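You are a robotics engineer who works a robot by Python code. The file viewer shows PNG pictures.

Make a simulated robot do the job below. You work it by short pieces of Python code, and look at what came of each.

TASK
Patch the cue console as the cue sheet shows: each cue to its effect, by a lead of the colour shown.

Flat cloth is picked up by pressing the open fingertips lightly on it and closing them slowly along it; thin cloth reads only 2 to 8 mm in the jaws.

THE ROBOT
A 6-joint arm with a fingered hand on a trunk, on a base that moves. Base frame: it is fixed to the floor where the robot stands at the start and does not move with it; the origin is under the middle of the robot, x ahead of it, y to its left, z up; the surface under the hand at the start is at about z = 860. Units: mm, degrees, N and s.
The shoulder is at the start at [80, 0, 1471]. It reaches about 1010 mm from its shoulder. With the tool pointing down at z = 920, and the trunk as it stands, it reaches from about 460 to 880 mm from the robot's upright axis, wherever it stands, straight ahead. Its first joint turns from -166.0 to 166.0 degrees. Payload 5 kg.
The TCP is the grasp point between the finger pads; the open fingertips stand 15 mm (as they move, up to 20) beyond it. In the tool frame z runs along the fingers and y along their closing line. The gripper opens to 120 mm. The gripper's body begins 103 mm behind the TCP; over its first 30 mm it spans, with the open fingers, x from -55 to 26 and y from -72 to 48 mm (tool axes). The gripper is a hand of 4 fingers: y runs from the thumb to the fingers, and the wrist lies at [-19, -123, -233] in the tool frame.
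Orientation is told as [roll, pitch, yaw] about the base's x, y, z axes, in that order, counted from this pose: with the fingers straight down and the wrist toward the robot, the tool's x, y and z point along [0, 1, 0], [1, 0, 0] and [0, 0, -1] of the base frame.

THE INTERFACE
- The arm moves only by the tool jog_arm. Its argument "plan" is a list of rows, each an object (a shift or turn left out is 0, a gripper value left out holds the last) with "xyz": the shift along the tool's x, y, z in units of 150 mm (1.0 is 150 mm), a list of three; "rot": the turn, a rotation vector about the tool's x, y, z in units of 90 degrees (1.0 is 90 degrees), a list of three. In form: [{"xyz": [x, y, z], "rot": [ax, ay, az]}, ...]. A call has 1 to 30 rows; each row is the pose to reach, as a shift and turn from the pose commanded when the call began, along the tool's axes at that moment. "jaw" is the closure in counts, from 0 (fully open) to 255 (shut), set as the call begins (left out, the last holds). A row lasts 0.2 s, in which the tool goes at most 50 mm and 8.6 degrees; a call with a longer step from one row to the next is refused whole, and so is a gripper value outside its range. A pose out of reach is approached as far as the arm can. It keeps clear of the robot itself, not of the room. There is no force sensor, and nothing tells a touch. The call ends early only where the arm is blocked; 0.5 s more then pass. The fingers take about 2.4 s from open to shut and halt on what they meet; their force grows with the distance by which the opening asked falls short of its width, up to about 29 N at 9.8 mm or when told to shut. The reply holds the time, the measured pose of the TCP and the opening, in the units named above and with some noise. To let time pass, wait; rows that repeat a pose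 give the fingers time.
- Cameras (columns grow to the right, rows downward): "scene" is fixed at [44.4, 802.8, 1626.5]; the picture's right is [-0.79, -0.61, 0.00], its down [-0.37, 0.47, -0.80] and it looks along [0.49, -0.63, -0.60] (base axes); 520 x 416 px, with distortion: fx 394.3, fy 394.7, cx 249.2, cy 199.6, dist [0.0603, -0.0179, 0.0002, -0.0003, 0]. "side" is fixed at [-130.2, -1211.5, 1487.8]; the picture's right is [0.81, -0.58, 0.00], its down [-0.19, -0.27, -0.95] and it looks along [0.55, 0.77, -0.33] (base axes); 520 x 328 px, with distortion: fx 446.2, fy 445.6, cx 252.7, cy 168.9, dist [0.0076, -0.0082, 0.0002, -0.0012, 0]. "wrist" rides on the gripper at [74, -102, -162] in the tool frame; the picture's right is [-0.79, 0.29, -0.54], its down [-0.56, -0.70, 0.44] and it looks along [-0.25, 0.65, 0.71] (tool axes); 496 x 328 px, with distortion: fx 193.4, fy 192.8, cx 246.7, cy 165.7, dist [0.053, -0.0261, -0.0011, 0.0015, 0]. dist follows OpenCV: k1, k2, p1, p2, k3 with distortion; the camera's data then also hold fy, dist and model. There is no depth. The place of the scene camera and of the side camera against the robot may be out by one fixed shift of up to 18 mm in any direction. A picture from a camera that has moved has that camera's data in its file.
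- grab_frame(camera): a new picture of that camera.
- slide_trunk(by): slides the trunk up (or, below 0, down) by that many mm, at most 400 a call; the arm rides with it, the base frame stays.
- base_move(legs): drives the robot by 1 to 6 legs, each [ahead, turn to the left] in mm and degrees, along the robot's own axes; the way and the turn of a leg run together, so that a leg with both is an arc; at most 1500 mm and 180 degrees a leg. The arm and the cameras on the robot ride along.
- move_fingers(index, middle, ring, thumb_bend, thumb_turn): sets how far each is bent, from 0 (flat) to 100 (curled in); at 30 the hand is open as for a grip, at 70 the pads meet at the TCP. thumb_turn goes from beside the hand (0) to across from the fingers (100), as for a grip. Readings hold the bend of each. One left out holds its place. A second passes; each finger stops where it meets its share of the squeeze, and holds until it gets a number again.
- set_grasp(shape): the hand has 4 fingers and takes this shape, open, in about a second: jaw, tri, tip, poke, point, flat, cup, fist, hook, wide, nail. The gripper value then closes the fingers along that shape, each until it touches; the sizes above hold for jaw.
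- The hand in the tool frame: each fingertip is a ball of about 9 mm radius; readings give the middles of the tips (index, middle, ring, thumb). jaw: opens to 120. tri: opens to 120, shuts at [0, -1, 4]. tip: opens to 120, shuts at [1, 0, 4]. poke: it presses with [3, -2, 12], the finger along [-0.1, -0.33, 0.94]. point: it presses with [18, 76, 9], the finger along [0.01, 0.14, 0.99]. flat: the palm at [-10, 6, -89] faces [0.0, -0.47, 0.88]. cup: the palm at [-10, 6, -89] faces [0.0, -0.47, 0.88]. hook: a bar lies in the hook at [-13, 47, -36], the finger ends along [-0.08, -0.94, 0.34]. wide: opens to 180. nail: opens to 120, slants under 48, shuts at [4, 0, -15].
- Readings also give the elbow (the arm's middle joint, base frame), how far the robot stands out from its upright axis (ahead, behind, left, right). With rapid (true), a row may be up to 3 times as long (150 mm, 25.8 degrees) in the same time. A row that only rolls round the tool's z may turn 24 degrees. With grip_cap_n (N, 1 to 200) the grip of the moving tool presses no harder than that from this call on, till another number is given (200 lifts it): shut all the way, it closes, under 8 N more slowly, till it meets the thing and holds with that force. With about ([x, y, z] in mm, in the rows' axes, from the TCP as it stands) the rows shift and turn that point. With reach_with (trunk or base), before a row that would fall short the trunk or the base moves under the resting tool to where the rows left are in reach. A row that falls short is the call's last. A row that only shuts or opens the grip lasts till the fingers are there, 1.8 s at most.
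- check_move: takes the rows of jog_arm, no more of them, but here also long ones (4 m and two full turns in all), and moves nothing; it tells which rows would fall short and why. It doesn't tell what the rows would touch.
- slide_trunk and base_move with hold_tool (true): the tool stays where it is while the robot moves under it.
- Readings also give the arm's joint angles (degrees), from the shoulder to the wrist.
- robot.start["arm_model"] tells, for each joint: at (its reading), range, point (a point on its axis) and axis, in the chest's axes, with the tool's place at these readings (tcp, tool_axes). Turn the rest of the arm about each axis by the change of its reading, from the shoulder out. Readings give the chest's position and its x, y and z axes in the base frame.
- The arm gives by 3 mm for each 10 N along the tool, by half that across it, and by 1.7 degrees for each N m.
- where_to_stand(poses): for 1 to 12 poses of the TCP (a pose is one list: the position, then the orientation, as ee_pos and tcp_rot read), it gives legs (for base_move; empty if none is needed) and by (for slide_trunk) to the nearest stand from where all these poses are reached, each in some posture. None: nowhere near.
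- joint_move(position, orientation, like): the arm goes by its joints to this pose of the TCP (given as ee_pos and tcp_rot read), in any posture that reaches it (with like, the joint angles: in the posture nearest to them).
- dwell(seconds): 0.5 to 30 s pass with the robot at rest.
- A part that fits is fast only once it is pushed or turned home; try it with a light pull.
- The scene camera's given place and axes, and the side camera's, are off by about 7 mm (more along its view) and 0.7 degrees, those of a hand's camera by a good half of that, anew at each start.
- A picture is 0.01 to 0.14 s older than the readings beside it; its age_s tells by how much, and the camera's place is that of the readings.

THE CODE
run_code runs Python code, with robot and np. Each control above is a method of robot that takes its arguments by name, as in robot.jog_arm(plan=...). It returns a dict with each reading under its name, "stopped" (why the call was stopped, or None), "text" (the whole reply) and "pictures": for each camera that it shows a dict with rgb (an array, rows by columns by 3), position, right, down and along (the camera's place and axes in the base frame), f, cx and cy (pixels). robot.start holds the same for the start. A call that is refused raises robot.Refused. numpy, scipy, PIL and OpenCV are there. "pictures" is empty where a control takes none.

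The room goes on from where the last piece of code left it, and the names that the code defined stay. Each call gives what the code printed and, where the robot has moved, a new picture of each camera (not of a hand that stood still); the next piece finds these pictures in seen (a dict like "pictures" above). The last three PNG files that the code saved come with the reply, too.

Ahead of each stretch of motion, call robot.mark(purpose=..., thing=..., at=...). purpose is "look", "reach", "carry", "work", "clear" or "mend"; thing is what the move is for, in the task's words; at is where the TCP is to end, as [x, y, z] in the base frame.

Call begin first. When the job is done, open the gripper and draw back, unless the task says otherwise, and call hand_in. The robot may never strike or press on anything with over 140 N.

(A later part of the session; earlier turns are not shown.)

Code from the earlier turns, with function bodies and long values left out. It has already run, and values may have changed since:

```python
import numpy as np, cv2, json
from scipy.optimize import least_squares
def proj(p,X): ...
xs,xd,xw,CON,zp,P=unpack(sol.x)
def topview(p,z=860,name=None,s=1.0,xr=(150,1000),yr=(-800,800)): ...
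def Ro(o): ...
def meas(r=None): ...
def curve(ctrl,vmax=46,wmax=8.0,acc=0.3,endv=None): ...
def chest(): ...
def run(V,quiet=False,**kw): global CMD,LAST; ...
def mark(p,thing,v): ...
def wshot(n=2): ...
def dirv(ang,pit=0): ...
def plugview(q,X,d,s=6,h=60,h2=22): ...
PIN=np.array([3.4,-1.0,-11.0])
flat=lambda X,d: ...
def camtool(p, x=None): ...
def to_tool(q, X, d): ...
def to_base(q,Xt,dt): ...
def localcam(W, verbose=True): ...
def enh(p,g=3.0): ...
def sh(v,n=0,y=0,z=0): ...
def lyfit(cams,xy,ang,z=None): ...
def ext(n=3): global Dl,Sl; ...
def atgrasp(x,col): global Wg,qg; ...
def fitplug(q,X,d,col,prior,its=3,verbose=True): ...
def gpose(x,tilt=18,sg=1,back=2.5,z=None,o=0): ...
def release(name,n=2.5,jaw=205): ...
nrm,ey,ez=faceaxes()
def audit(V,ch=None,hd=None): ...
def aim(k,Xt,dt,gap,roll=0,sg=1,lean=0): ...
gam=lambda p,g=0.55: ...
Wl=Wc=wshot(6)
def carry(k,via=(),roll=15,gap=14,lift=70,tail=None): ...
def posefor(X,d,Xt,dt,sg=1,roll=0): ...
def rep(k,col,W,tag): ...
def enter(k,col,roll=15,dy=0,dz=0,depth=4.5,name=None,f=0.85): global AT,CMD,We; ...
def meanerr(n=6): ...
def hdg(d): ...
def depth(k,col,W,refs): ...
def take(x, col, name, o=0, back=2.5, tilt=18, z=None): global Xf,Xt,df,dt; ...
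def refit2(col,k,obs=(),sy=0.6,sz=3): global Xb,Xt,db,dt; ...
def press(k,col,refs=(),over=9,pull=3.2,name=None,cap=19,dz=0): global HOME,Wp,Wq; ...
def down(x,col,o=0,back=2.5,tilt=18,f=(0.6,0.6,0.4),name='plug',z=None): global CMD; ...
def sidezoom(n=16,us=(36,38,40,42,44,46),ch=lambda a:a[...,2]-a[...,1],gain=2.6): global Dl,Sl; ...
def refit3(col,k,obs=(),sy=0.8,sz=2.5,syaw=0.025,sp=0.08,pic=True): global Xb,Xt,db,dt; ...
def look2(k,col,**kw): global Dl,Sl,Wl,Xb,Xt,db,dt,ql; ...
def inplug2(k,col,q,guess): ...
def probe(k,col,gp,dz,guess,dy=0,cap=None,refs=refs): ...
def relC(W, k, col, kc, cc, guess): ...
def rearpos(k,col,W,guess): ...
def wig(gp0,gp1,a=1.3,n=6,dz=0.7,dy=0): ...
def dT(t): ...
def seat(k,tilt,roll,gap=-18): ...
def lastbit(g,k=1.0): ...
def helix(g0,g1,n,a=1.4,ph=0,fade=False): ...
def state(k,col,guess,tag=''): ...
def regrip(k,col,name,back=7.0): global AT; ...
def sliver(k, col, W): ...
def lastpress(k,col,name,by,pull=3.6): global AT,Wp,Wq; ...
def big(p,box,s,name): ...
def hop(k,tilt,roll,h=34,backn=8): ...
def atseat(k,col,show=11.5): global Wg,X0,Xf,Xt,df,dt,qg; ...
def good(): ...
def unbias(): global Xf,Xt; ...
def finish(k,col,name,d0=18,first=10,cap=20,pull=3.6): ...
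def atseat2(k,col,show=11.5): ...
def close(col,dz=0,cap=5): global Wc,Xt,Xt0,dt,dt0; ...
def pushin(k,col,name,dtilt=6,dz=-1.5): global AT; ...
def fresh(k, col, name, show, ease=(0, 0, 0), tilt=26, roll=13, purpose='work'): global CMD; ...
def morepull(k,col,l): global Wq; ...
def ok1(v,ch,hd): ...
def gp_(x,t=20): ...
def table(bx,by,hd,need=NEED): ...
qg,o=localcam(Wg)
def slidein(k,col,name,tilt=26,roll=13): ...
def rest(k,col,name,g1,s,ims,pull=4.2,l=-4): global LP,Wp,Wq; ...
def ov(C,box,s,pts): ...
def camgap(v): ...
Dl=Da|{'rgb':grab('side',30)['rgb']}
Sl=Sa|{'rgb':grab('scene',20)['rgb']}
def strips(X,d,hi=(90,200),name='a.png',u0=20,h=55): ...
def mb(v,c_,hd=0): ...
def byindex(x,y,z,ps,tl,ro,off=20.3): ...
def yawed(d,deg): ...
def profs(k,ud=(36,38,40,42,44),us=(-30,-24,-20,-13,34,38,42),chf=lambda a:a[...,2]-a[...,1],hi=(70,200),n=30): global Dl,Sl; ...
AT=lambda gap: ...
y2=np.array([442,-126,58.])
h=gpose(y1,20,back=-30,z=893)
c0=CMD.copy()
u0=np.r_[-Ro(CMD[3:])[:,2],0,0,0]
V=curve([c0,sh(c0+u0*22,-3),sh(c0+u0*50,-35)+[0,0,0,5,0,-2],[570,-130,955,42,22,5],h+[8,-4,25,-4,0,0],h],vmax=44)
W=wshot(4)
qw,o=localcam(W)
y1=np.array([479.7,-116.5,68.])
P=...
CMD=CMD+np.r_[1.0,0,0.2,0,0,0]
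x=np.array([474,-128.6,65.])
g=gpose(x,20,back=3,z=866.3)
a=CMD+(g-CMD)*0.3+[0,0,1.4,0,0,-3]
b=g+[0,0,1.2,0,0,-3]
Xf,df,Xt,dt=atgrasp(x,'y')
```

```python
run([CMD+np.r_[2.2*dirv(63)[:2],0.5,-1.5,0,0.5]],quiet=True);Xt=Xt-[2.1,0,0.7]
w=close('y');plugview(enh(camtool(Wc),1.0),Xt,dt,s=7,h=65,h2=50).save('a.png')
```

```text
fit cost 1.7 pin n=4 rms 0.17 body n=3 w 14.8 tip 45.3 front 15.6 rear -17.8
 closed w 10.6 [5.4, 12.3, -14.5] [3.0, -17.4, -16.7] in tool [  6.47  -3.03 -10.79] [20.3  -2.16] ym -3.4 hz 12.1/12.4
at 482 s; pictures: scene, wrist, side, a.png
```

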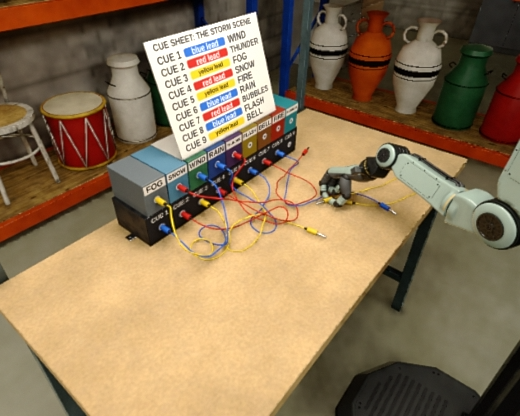

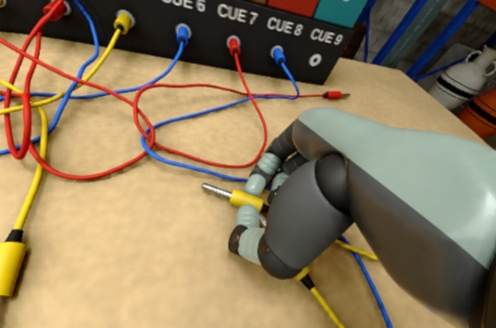

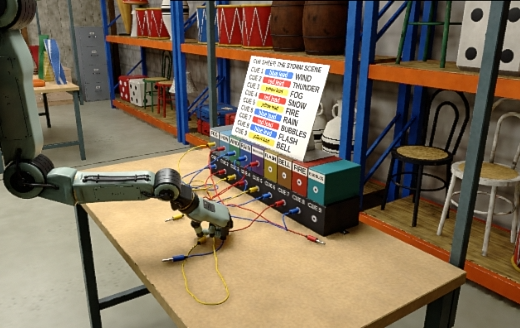

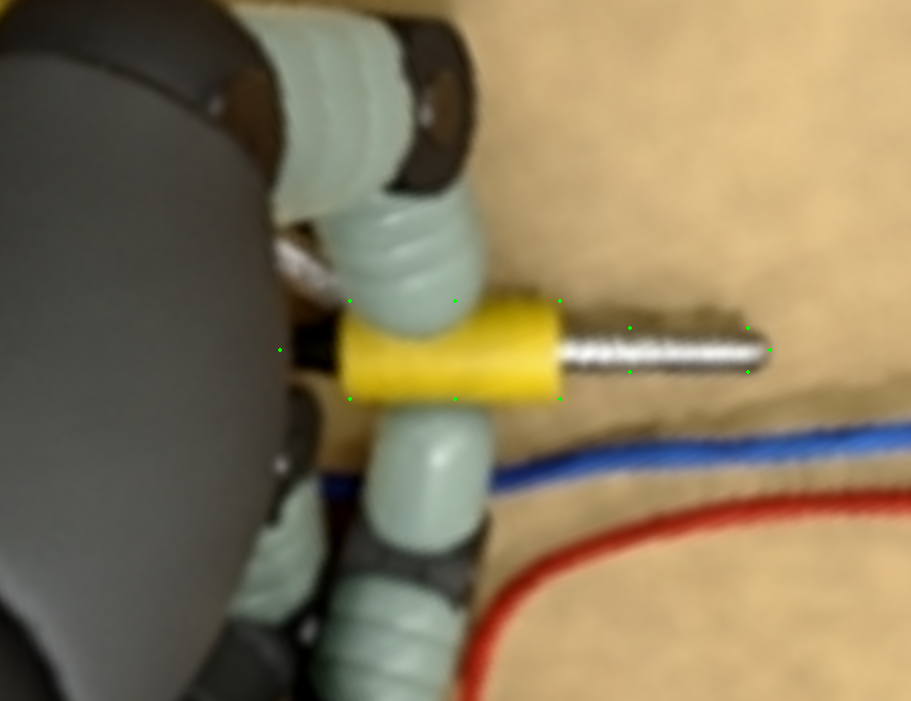

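```python
k='C9';e=aim(k,Xt,dt,31,15);V,pi=carry(k,via=[np.r_[530,-230,935,32,20,8]],lift=62,tail=[sh(e,-62,-2,14),sh(e,-20,0,1)]);print(audit(V),audit([aim(k,Xt,dt,-21.3,15),seat(k,26,15,-36)]),min(camgap(v) for v in V))
mark('carry','yellow plug into CUE 9',pi);run(V,grip_cap_n=9);look2(k,'y');profs(k,chf=lambda a:a[...,1]-a[...,2])
```

```text
rows 17 margin 44 bend 49 step 10 elbow x 76 (>15) z 1106 gap 59 qend [ 22.  35.  49. -19. -62.  86.] rows 2 margin 30 bend 32 step 6 elbow x 364 (>15) z 1241 gap 9 qend [ 21.  43.  33. -20. -48.  92.] 45.076686021543416
t 486.0 stop None pose [ 674.1 -294.9  902.1   -3.    20.    15. ] err [ 0.2 -2.4 -0.4  0.4  0.3  0. ] w 7.8 tips [4.9, 11.7, -14.8] [3.1, -17.3, -16.8] chz 1514.4
 sockets ['C9', 'E9'] shift [-0.35  2.26 -0.05 -0.06 -0.02 -0.  ] cost 2.1
 fit cost 3.5 pin n=10 rms 0.14 body n=2 w 16.4 tip 45.1 front 15.7 rear -17.0
 ym -3.7 in hand [ 5.95 -3.55 -9.65] [20.58 -2.09] tip rel socket [-14.33  -1.21  -2.41] yaw,pitch [ 0.27 -0.27]
 hand err [-0.3 -2.3 -1.1]
e2 [-0.01 -0.53 -0.85]
e2 [-0.   -0.55  0.84]
[-8 -7 -6 -5 -4 -3 -2 -1  0  1  2  3  4  5  6  7  8]
36 [18 19 19 19 19 19 19 19 18 18 18 18 18 18 18 18 18] [ 9  9 10 10 10 10 10 11 11 11 11 11 11 11 11 11 11]
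38 [17 17 17 17 17 18 19 19 19 18 18 18 17 17 17 17 17] [10 10 10 10 10 11 11 11 11 11 11 11 11 11 11 11 11]
40 [16 16 16 17 18 19 19 19 19 18 17 16 15 15 15 16 16] [10 10 10 10 10 10 11 11 11 11 11 11 11 11 11 11 11]
42 [16 16 16 16 17 17 17 17 17 16 16 15 14 15 15 16 16] [ 9 10 10 10 10 10 10 10 10 10 11 11 11 11 10 10 10]
44 [14 14 13 12 13 13 14 15 15 14 14 15 16 17 19 18 18] [ 9  9  9  9  9  9  9  9 10 10 10 10 10 10 10 10  9]
ring [59.6 -2.7]
[-8 -7 -6 -5 -4 -3 -2 -1  0  1  2  3  4  5  6  7  8]
-30 [ 68  72  78  86  94 104 110 113 114 114 114 112 105  96  88  77  67] [53 56 59 62 64 66 67 67 66 63 60 57 52 48 45 42 37]
-24 [72 72 71 68 66 66 67 68 72 74 76 80 82 79 71 57 44] [48 49 50 50 50 50 50 49 50 50 48 45 42 39 35 31 29]
-20 [66 61 53 42 34 26 21 20 24 30 41 52 65 75 76 72 68] [43 42 40 37 34 32 29 27 27 29 32 35 37 36 35 33 31]
-13 [51 58 64 68 66 61 58 60 60 63 69 75 85 92 96 95 89] [38 41 43 46 48 48 47 48 48 51 54 56 55 53 49 46 43]
34 [ 17  18  20  19  16  15  16  22  32  46  61  78  93 106 116 121 125] [16 16 15 14 13 13 14 14 16 18 20 23 26 29 32 35 37]
38 [ 5  5  5  5  5  8 12 17 23 30 37 42 46 49 50 51 49] [ 4  4  5  6  7  8  8  9 10 11 13 15 18 20 22 24 25]
42 [10  9  9  9  9 10 11 12 15 17 20 20 19 16 13 10  8] [ 5  4  4  4  5  5  5  5  6  6  7  8 10 11 12 12 13]
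ring [60.6  1.4]
at 486 s; pictures: scene, wrist, side, b.png, a.png
```

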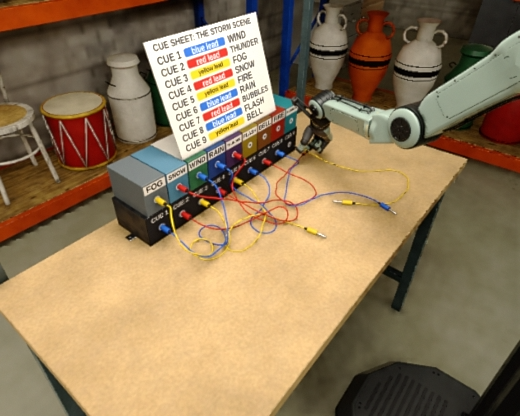

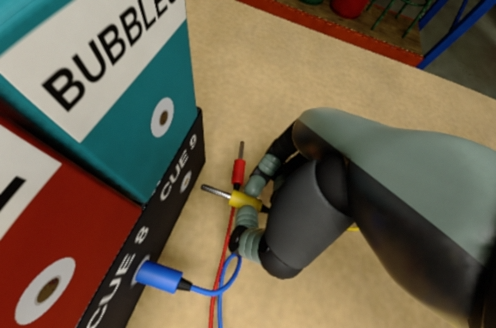

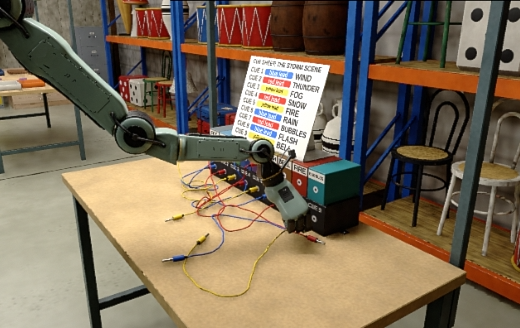

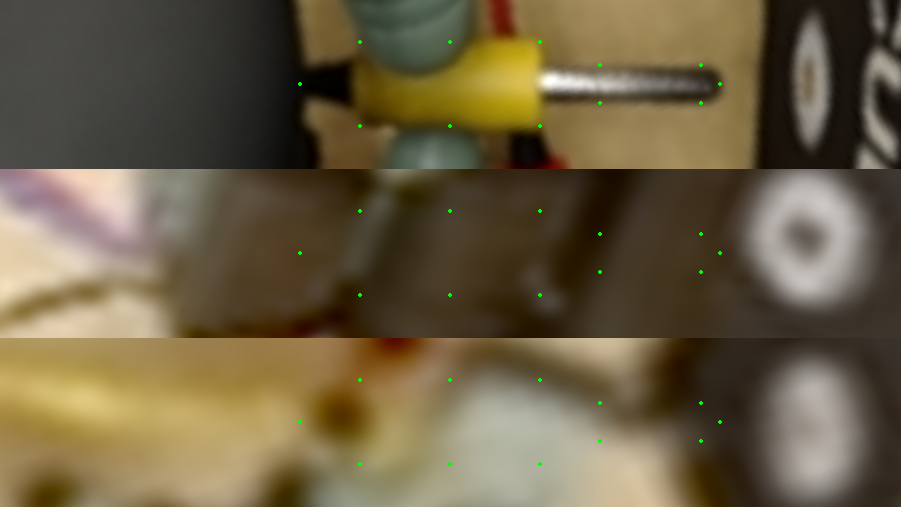

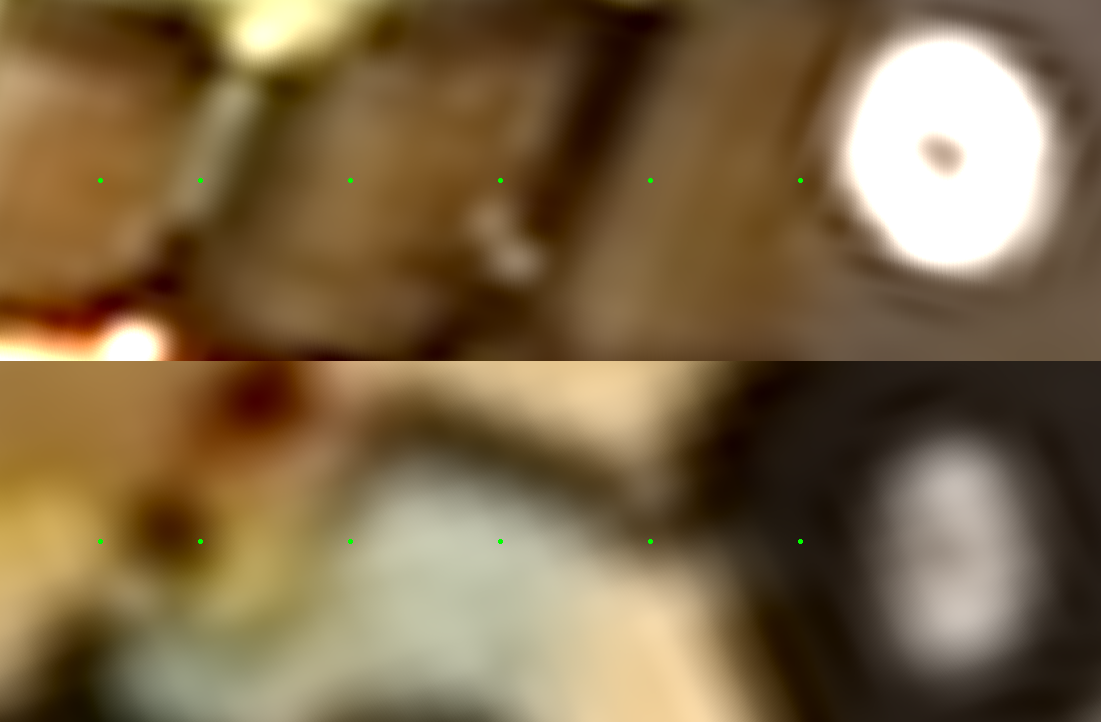

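```python
refit3('y',k,[(Sl,-20,-0.9,0.6)],sp=0.04,pic=False)
enter(k,'y',roll=15,name='yellow plug into CUE 9',f=0.8);print(camgap(AT(-4.5)),camgap(AT(-21.3)),AT(-21.3))
```

```text
fit cost 3.6 pin n=10 rms 0.13 body n=2 w 16.4 tip 45.2 front 15.8 rear -17.2
 ym -3.7 in hand [ 5.78 -3.23 -8.98] [20.05 -2.27] tip rel socket [-14.27  -1.32  -2.72] yaw,pitch [0.31 0.3 ]
  rows 1 margin 26 bend 28 step 0 elbow x 379 (>15) z 1259 gap 20 qend [ 21.  46.  28. -21. -54.  91.]
t 487.6 stop None pose [ 691.9 -291.9  905.    -3.    20.    15. ] err [-0.5  1.7  0.6  0.5  0.6  0. ] w 7.8 tips [4.9, 11.7, -14.8] [3.1, -17.3, -16.8] chz 1514.4
  entered slip -0.2 side [0.4 0.5 0.2] pin [0.5 0.7 0.9 1.1 1.2] showing 19.6 (hc 28) abs 3.4 load [-0.5  2.6 -0.6] w 7.8
33.95084558153345 25.152883751759873 [ 709.23 -293.91  904.34   -3.49   19.44   14.99]
at 488 s; pictures: scene, wrist, side, a.png
```

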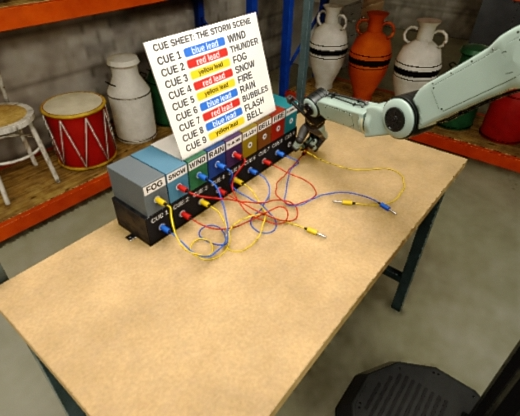

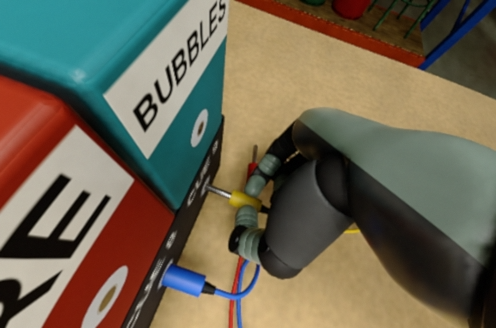

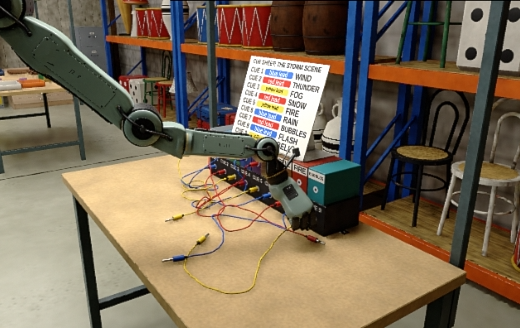

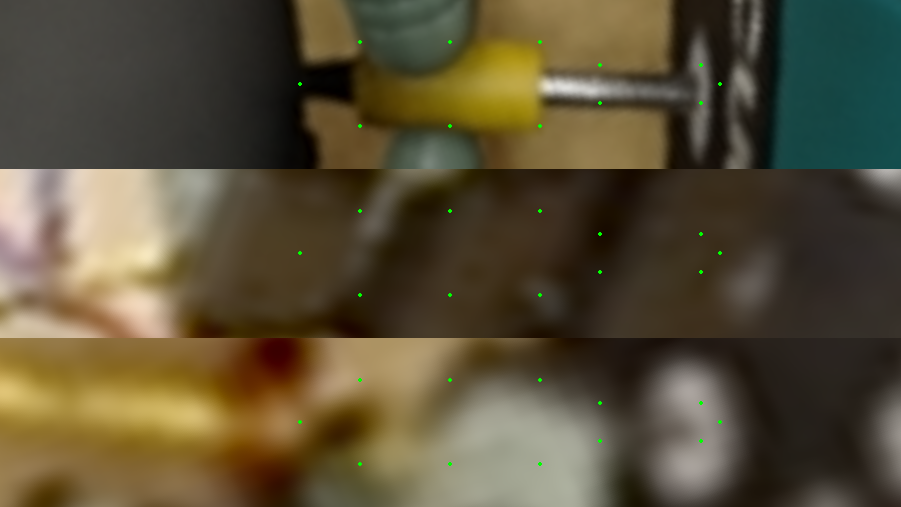

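```python
CMD=CMD+np.r_[0,1.6,0,0,0,0]
AT0=AT;AT=lambda gap:AT0(gap)+np.r_[0,0,0,0,2*np.clip((-gap-8)/11,0,1),0]
print(slidein(k,'y','yellow plug in CUE 9',tilt=26,roll=15))
```

```text
slid in showing 13.0 (front says 13.3) load [-4.  -0.1 -0.2] [-3.3 -0.1 -1. ] in tool [ 4.9 -3.4 -9.4] w 6.9
 sockets ['E9'] shift [-0.51 -0.14  0.15  0.   -0.    0.  ] cost 0.1
 fit cost 0.3 pin n=1 rms 0.00 body n=3 w 14.7 tip nan front 15.7 rear -17.4
 off [1.5 0.8 0. ] hdg -1.1 in tool [  8.92  -2.28 -10.11] [26.14  0.31] he [-0.2  0.8  0.4]
 unbiased [  7.84  -2.29 -10.64]
t 492.3 stop None pose [ 702.8 -291.1  901.    -1.    26.1   15. ] err [-0.8  1.1  0.6  0.1  0.1  0. ] w 9.2 tips [5.8, 11.8, -14.9] [1.9, -16.9, -17.4] chz 1515.7
 fix [ 0.   0.  -1.1] depth 17.3 rows 2 margin 31 bend 33 step 3 elbow x 354 (>15) z 1231 gap 11 qend [ 21.  42.  33. -20. -48.  92.]
  half showing 11.4 (front says 11.3) load [-7.  -1.4  0.5] [-6.  -1.5 -0.2] in tool [  6.5  -2.7 -12.3] w 9.0
  on showing 9.6 (front says 9.2) load [-5.  -3.2  0.5] [-3.8 -0.5  0.6] in tool [  3.   -4.2 -13.6] w 8.9
  pressed showing -0.4 (front says 0.4) load [-6.3 -2.1  0.9] [-5.  -0.6  1. ] in tool [  2.7  -4.6 -13.2] w 8.7
  pulled showing -0.9 (front says -0.0) load [2.8 1.1 2. ] [1.9 1.1 1.8] in tool [  4.4  -1.  -12.1] w 6.9
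True
at 498 s; pictures: scene, wrist, side, b.png, a.png
```

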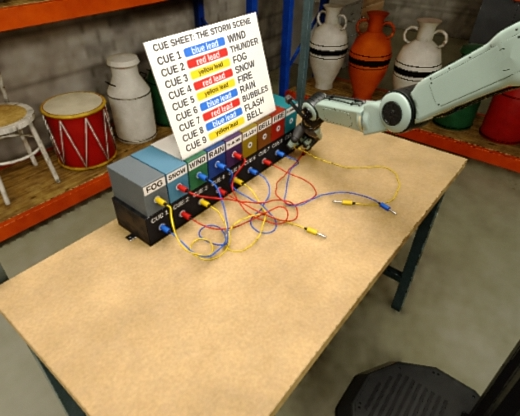

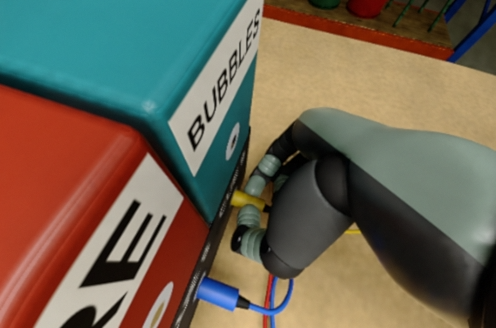

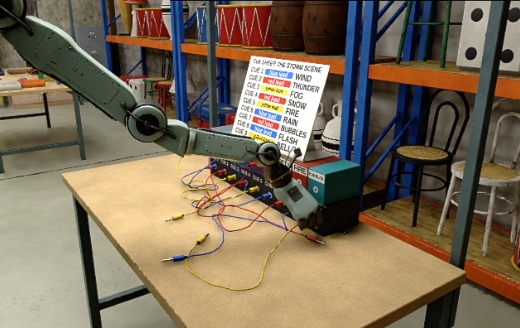

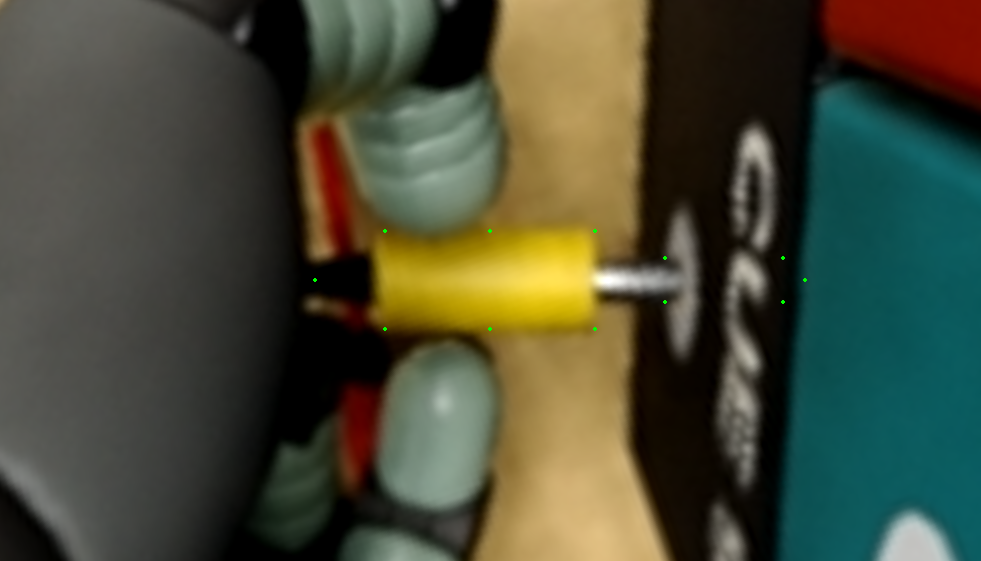

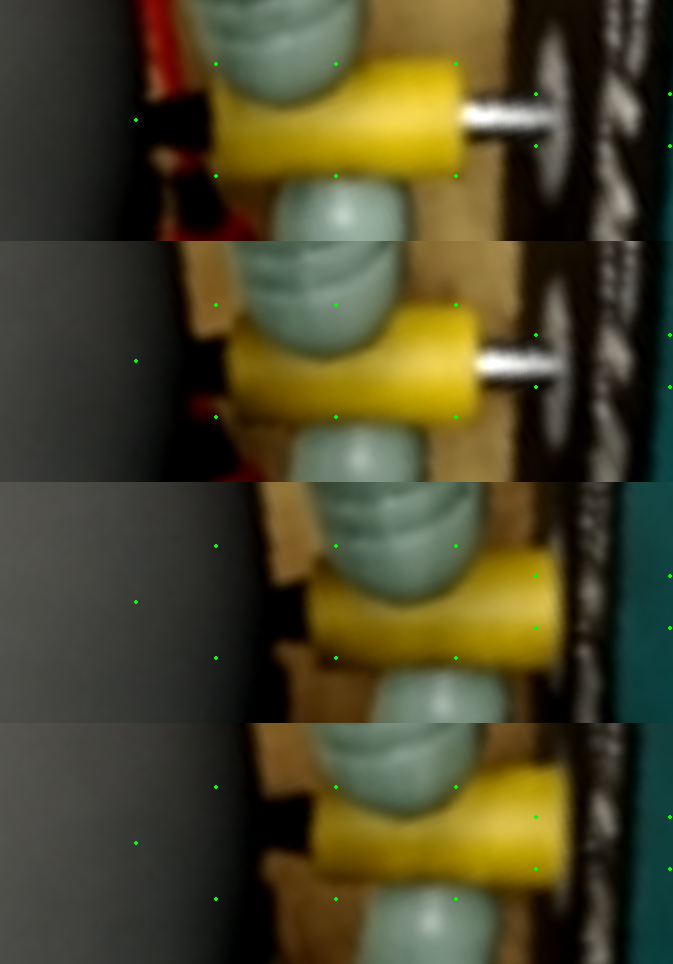

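```python
release('yellow plug in CUE 9',1.8,jaw=203)
ext(16)
topview(gam(Sl,0.8),zp,'a.png',2.0,(250,760),(-460,300));topview(gam(Dl,0.8),zp,'b.png',2.0,(250,760),(-460,300))
b1=lyfit([Sl,Dl],(330,-215),190);y2=lyfit([Sl,Dl],(430,-165),45);yM=lyfit([Sl,Dl],(433,31),184);Pa=lyfit([Dl],(690,-337),-68);print(b1,y2,yM,Pa)
```

```text
[ 319.6  -208.58  162.6 ] [ 420.09 -153.88   38.81] [433.44  31.16 184.28] [ 691.36 -333.42  -80.61]
at 499 s; pictures: scene, wrist, side, a.png, b.png
```

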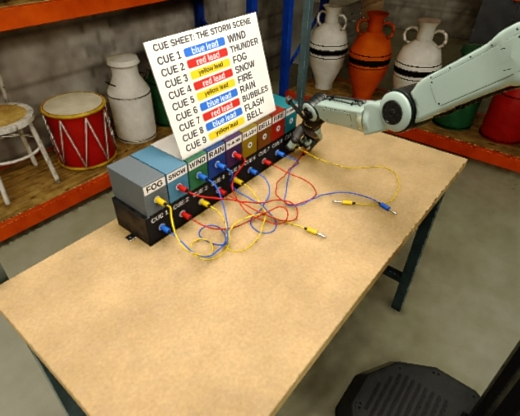

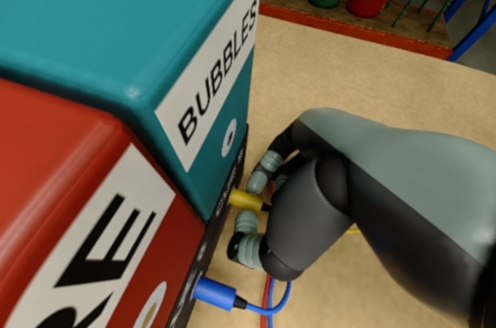

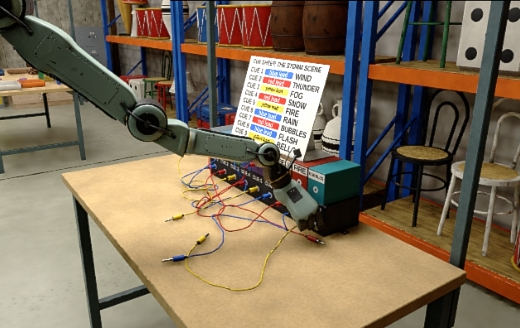

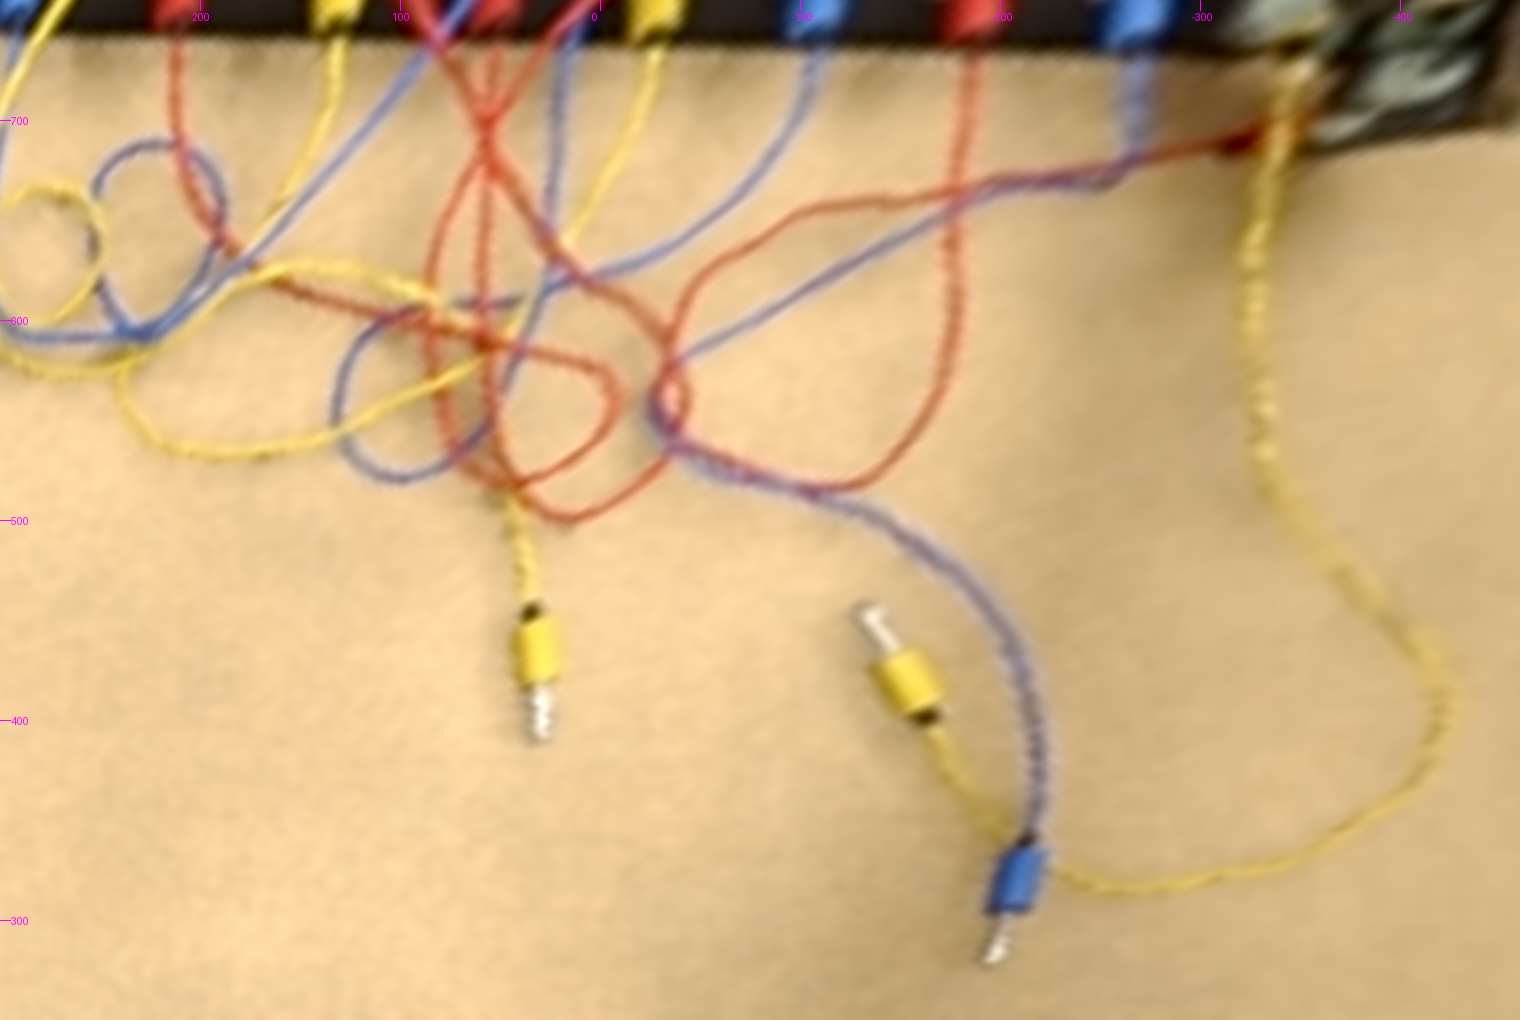

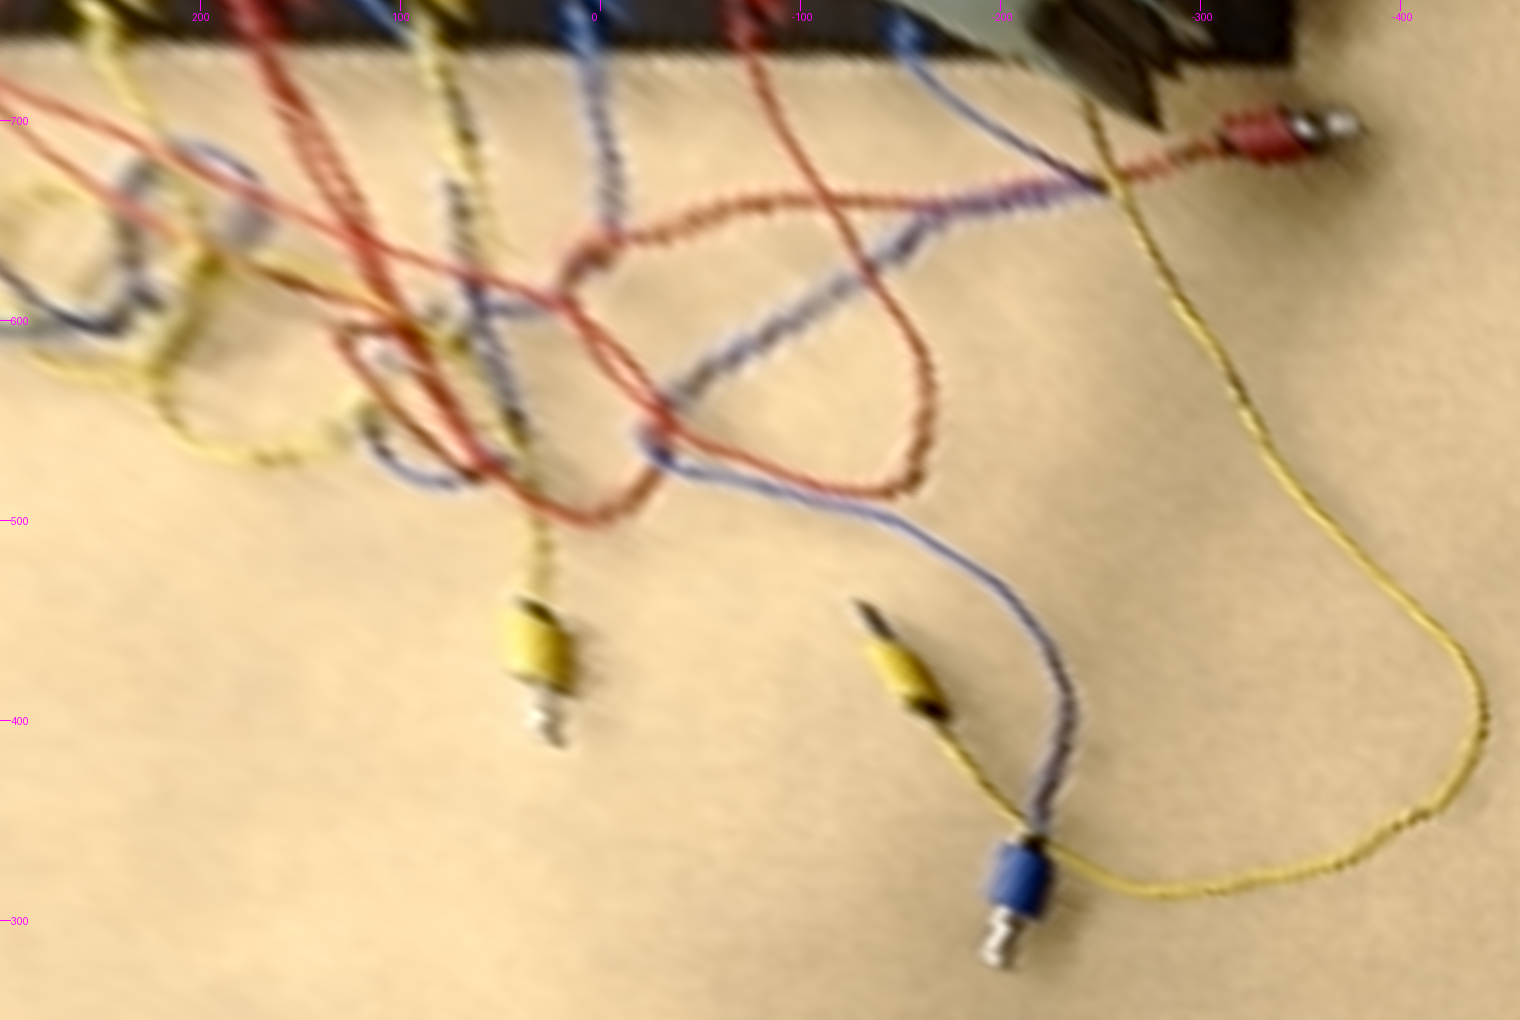

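```python
ch,hd=chest();print(ch)
TIP=np.array([4,1,3.5])
def bytip(x,y,z,ps,tl,ro):
    v=np.array([x,y,z,ps,tl,ro],float);v[:3]+=Ro(v[3:])@(PIN-TIP);return v
for zc in (1460,1430,1400):
    c_=np.r_[ch[:2],zc]
    for v in (bytip(712,-324,869.5,0,24,12),bytip(712,-324,869.5,15,24,12),bytip(610,-340,869.5,-10,22,8),np.r_[620,-355,866,-42,22,2],np.r_[600,-355,866,-52,20,0],seat('E9',26,15,-35),seat('E9',20,15,60)):
        print(zc,v.round(0),round(camgap(v)),audit([v],c_,hd))
W=wshot(4);qw,o=localcam(W);topview(gam(Dl,0.7),zp,'a.png',6,(620,770),(-420,-250))
```

```text
[ -53.7    0.4 1515.6]
1460 [ 706. -325.  883.    0.   24.   12.] 20 rows 1 margin 44 bend 46 step 0 elbow x 341 (>15) z 1166 gap 26 qend [ 23.  39.  46. -19. -57.  83.]
1460 [ 706. -326.  883.   15.   24.   12.] 32 rows 1 margin 45 bend 47 step 0 elbow x 333 (>15) z 1165 gap 20 qend [ 27.  38.  47.  -8. -53.  61.]
1460 [ 604. -339.  883.  -10.   22.    8.] 93 rows 1 margin 45 bend 71 step 0 elbow x 261 (>15) z 1104 gap 110 qend [ 25.  24.  71. -25. -70.  87.]
1460 [ 620 -355  866  -42   22    2] 16 rows 1 margin 30 bend 32 step 0 elbow x 370 (>15) z 1190 gap 46 qend [ 19.  43.  32. -42. -76. 132.]
1460 [ 600 -355  866  -52   20    0] 13 OUT OF REACH at rows [0]
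1460 [ 723. -293.  997.   -1.   26.   15.] 61 rows 1 margin 39 bend 66 step 0 elbow x 344 (>15) z 1164 gap 10 qend [ 21.  38.  66. -15. -76.  82.]
1460 [ 628. -291.  997.   -1.   20.   15.] 99 rows 1 margin 25 bend 86 step 0 elbow x 287 (>15) z 1120 gap 105 qend [ 24.  28.  86. -15. -90.  73.]
1430 [ 706. -325.  883.    0.   24.   12.] 20 rows 1 margin 51 bend 53 step 0 elbow x 336 (>15) z 1131 gap 26 qend [ 23.  38.  53. -18. -63.  81.]
1430 [ 706. -326.  883.   15.   24.   12.] 32 rows 1 margin 52 bend 54 step 0 elbow x 328 (>15) z 1130 gap 20 qend [ 27.  37.  54.  -7. -59.  60.]
1430 [ 604. -339.  883.  -10.   22.    8.] 93 rows 1 margin 41 bend 76 step 0 elbow x 262 (>15) z 1074 gap 110 qend [ 25.  24.  76. -24. -74.  85.]
1430 [ 620 -355  866  -42   22    2] 16 rows 1 margin 33 bend 43 step 0 elbow x 357 (>15) z 1145 gap 46 qend [ 19.  40.  43. -41. -82. 126.]
1430 [ 600 -355  866  -52   20    0] 13 rows 1 margin 28 bend 33 step 0 elbow x 381 (>15) z 1173 gap 47 qend [ 18.  46.  33. -41. -87. 136.]
1430 [ 723. -293.  997.   -1.   26.   15.] 61 rows 1 margin 35 bend 70 step 0 elbow x 348 (>15) z 1139 gap 10 qend [ 21.  39.  70. -15. -80.  81.]
1430 [ 628. -291.  997.   -1.   20.   15.] 99 rows 1 margin 21 bend 89 step 0 elbow x 295 (>15) z 1096 gap 105 qend [ 24.  30.  89. -15. -94.  72.]
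1400 [ 706. -325.  883.    0.   24.   12.] 20 rows 1 margin 47 bend 59 step 0 elbow x 334 (>15) z 1099 gap 26 qend [ 23.  37.  59. -17. -68.  79.]
1400 [ 706. -326.  883.   15.   24.   12.] 32 rows 1 margin 51 bend 59 step 0 elbow x 327 (>15) z 1099 gap 20 qend [ 27.  37.  59.  -7. -64.  60.]
1400 [ 604. -339.  883.  -10.   22.    8.] 93 rows 1 margin 36 bend 80 step 0 elbow x 265 (>15) z 1046 gap 110 qend [ 25.  24.  80. -24. -79.  83.]
1400 [ 620 -355  866  -42   22    2] 16 rows 1 margin 28 bend 51 step 0 elbow x 351 (>15) z 1108 gap 46 qend [ 19.  39.  51. -40. -87. 122.]
1400 [ 600 -355  866  -52   20    0] 13 rows 1 margin 22 bend 43 step 0 elbow x 371 (>15) z 1130 gap 47 qend [ 18.  43.  43. -41. -93. 131.]
1400 [ 723. -293.  997.   -1.   26.   15.] 61 rows 1 margin 31 bend 73 step 0 elbow x 354 (>15) z 1115 gap 10 qend [ 21.  40.  73. -15. -84.  80.]
1400 [ 628. -291.  997.   -1.   20.   15.] 99 rows 1 margin 17 bend 91 step 0 elbow x 304 (>15) z 1073 gap 105 qend [ 24.  31.  91. -15. -98.  71.]
 sockets ['E9'] shift [ 0.18  0.92 -0.93 -0.01  0.   -0.  ] cost 0.8
at 499 s; pictures: a.png
```

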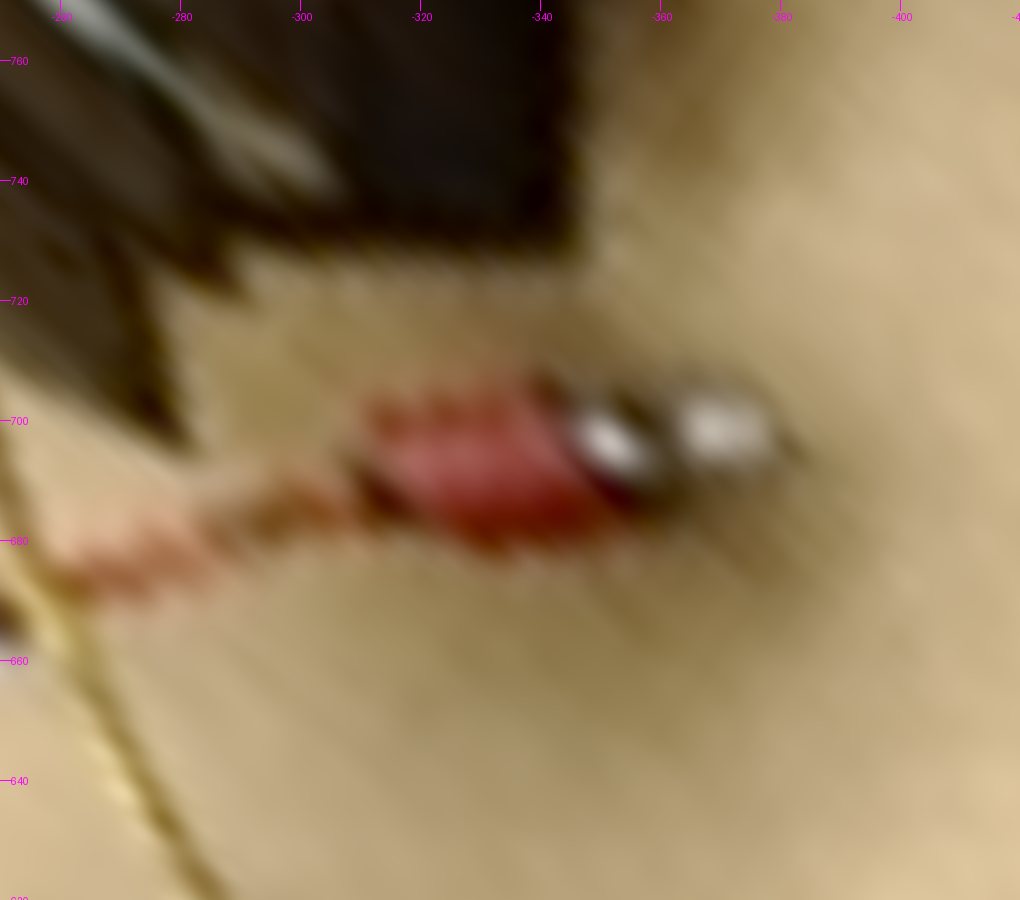

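```python
c0=CMD.copy();u0=np.r_[-Ro(CMD[3:])[:,2],0,0,0];r1=np.r_[672,-338,1000,10,24,12.]
V=curve([c0,sh(c0+u0*22,-3),sh(c0+u0*50,-14,-8),r1],vmax=40);print(audit(V))
mark('clear','yellow plug in CUE 9',r1);run(V)
mark('reach','red plug for BUBBLES, to draw it from the panel',bytip(712,-324,869.5,12,24,12))
LAST=robot.set_grasp(shape='poke');print(LAST['fingertips'],LAST['bend'],LAST['gripper_width'])
W=wshot(3);qw,o=localcam(W);ext(6);big(gam(Dl,0.6),(250,130,350,260),8,'a.png');big(gam(Sl,0.6),(265,70,365,170),8,'b.png')
```

```text
rows 6 margin 39 bend 41 step 9 elbow x 302 (>15) z 1193 gap 19 qend [ 28.  33.  68.  -9. -68.  63.]
t 500.6 stop None pose [ 673.  -335.8  999.9   10.2   24.3   11.8] err [ 1.   2.2 -0.1  0.2  0.3 -0.2] w 25.1 tips [3.8, 22.2, -14.2] [2.7, -21.8, -15.8] chz 1515.7
[[3.0, 5.9, 4.8], [-12.2, -4.0, -53.7], [-32.9, -9.7, -58.4], [12.6, -1.3, -44.9]] [68.0, 92.0, 92.0, 100.0, 94.0] 0.1
 sockets ['E9'] shift [ 0.38  2.12 -0.33 -0.02  0.01 -0.  ] cost 1.5
at 502 s; pictures: scene, wrist, side, a.png, b.png
```

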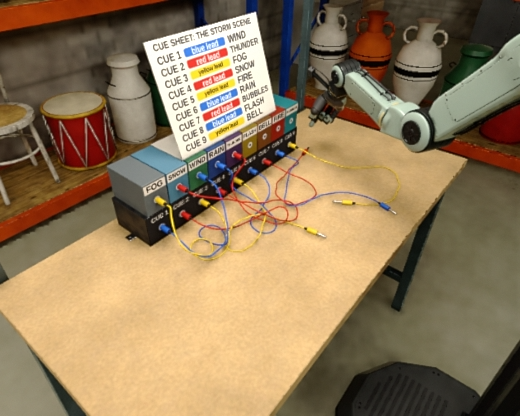

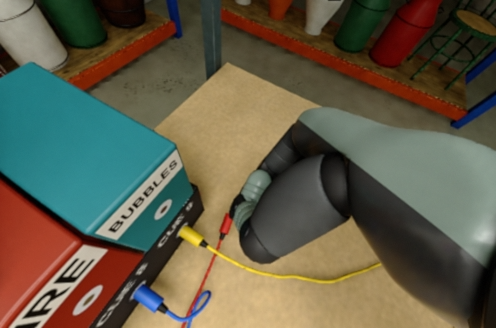

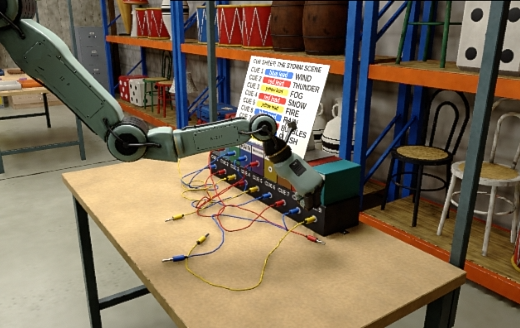

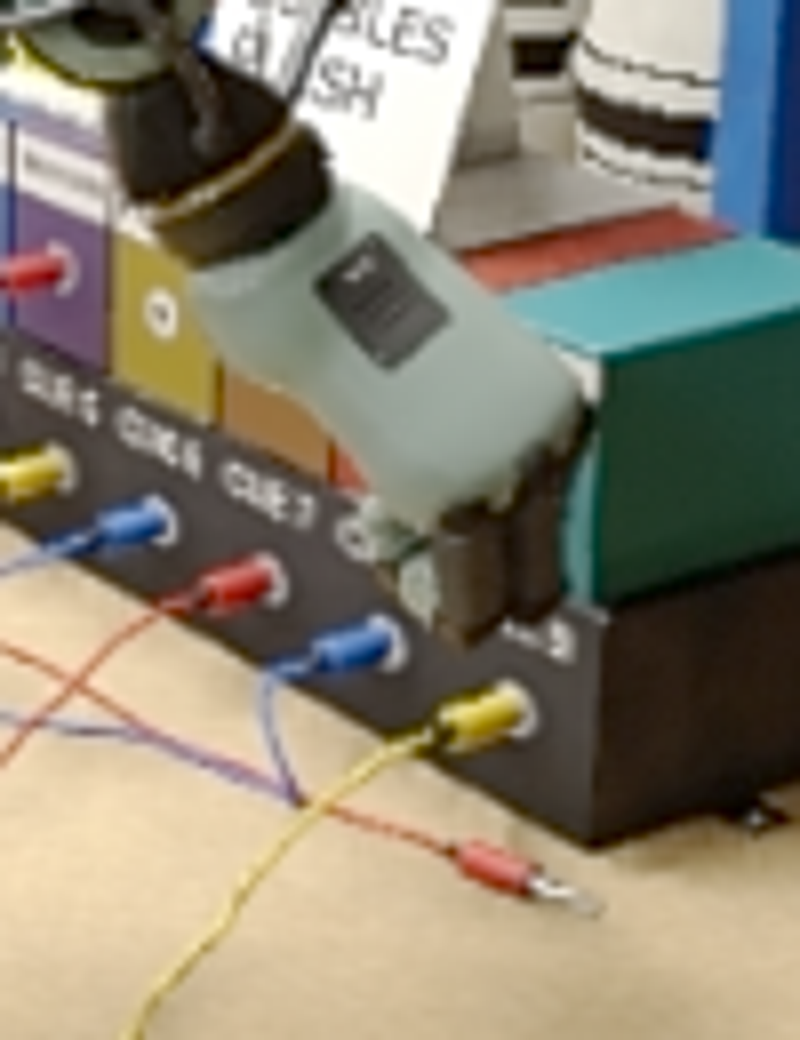

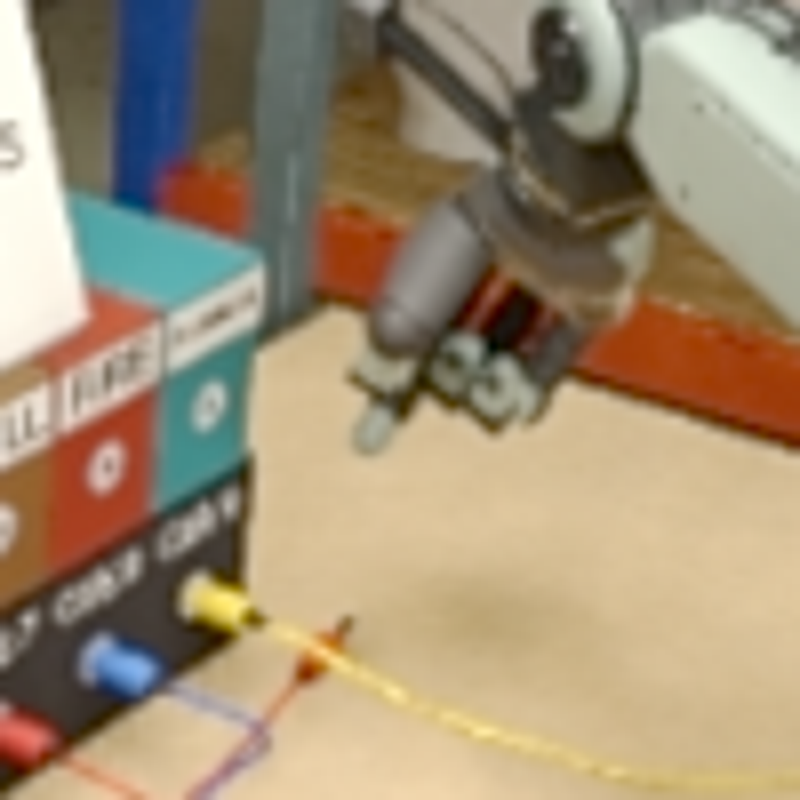

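```python
def tri2(obs):
    s_=least_squares(lambda X:np.concatenate([(proj(C,X)[0]-uv)*np.linalg.norm(X-C['position'])/C['f'] for C,uv in obs]),meas()[:3]);return to_tool(qw,s_.x,nrm)[0].round(1),np.abs(s_.fun).max().round(1)
tb=lambda p:to_base(qw,np.array(p,float),nrm)[0]
for p in LAST['fingertips']: print(p,proj(Sl,tb(p)).round(1),proj(Dl,tb(p)).round(1),proj(qw,tb(p)).round(1))
print('thumb ball',tri2([(Sl,(314,111)),(qw,(258,247))]),'thumb low',tri2([(Sl,(311.8,116)),(qw,(241,213))]))
print('ring low',tri2([(Sl,(326.5,120)),(Dl,(307.5,207))]),'ring pip',tri2([(Sl,(330,119)),(Dl,(308.5,207))]))
big(gam(W,0.5),(200,130,340,290),6,'c.png');big(gam(Sl,0.6),(295,85,350,135),18,'b.png');big(gam(Dl,0.5),(285,175,335,225),18,'a.png')
X_,d_=fitplug(qw,np.r_[692.5,-334,zp],dirv(-80),'r',flat);print(X_,hdg(d_))
```

```text
[3.0, 5.9, 4.8] [[311.  123.8]] [[312.  203.3]] [[242.3 200. ]]
[-12.2, -4.0, -53.7] [[322.6 113.5]] [[304.3 191.1]] [[291.3 196.8]]
[-32.9, -9.7, -58.4] [[327.6 116.2]] [[297.7 193.5]] [[313.5 213.9]]
[12.6, -1.3, -44.9] [[315.9 111.2]] [[311.1 188.4]] [[262.2 182.2]]
thumb ball (array([  9.4, -56.9, -59.8]), np.float64(1.4)) thumb low (array([ 12.6, -26.2, -30. ]), np.float64(2.4))
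ring low (array([-34.3,  26. , -32. ]), np.float64(2.4)) ring pip (array([-40. ,  33.8, -40.6]), np.float64(0.9))
 fit cost 0.0 pin n=0 rms 0.00 body n=1 w 13.2 tip nan front 15.7 rear -15.4
[ 692.92 -334.14  867.17] -79.94309184737467
at 502 s; pictures: c.png, b.png, a.png
```

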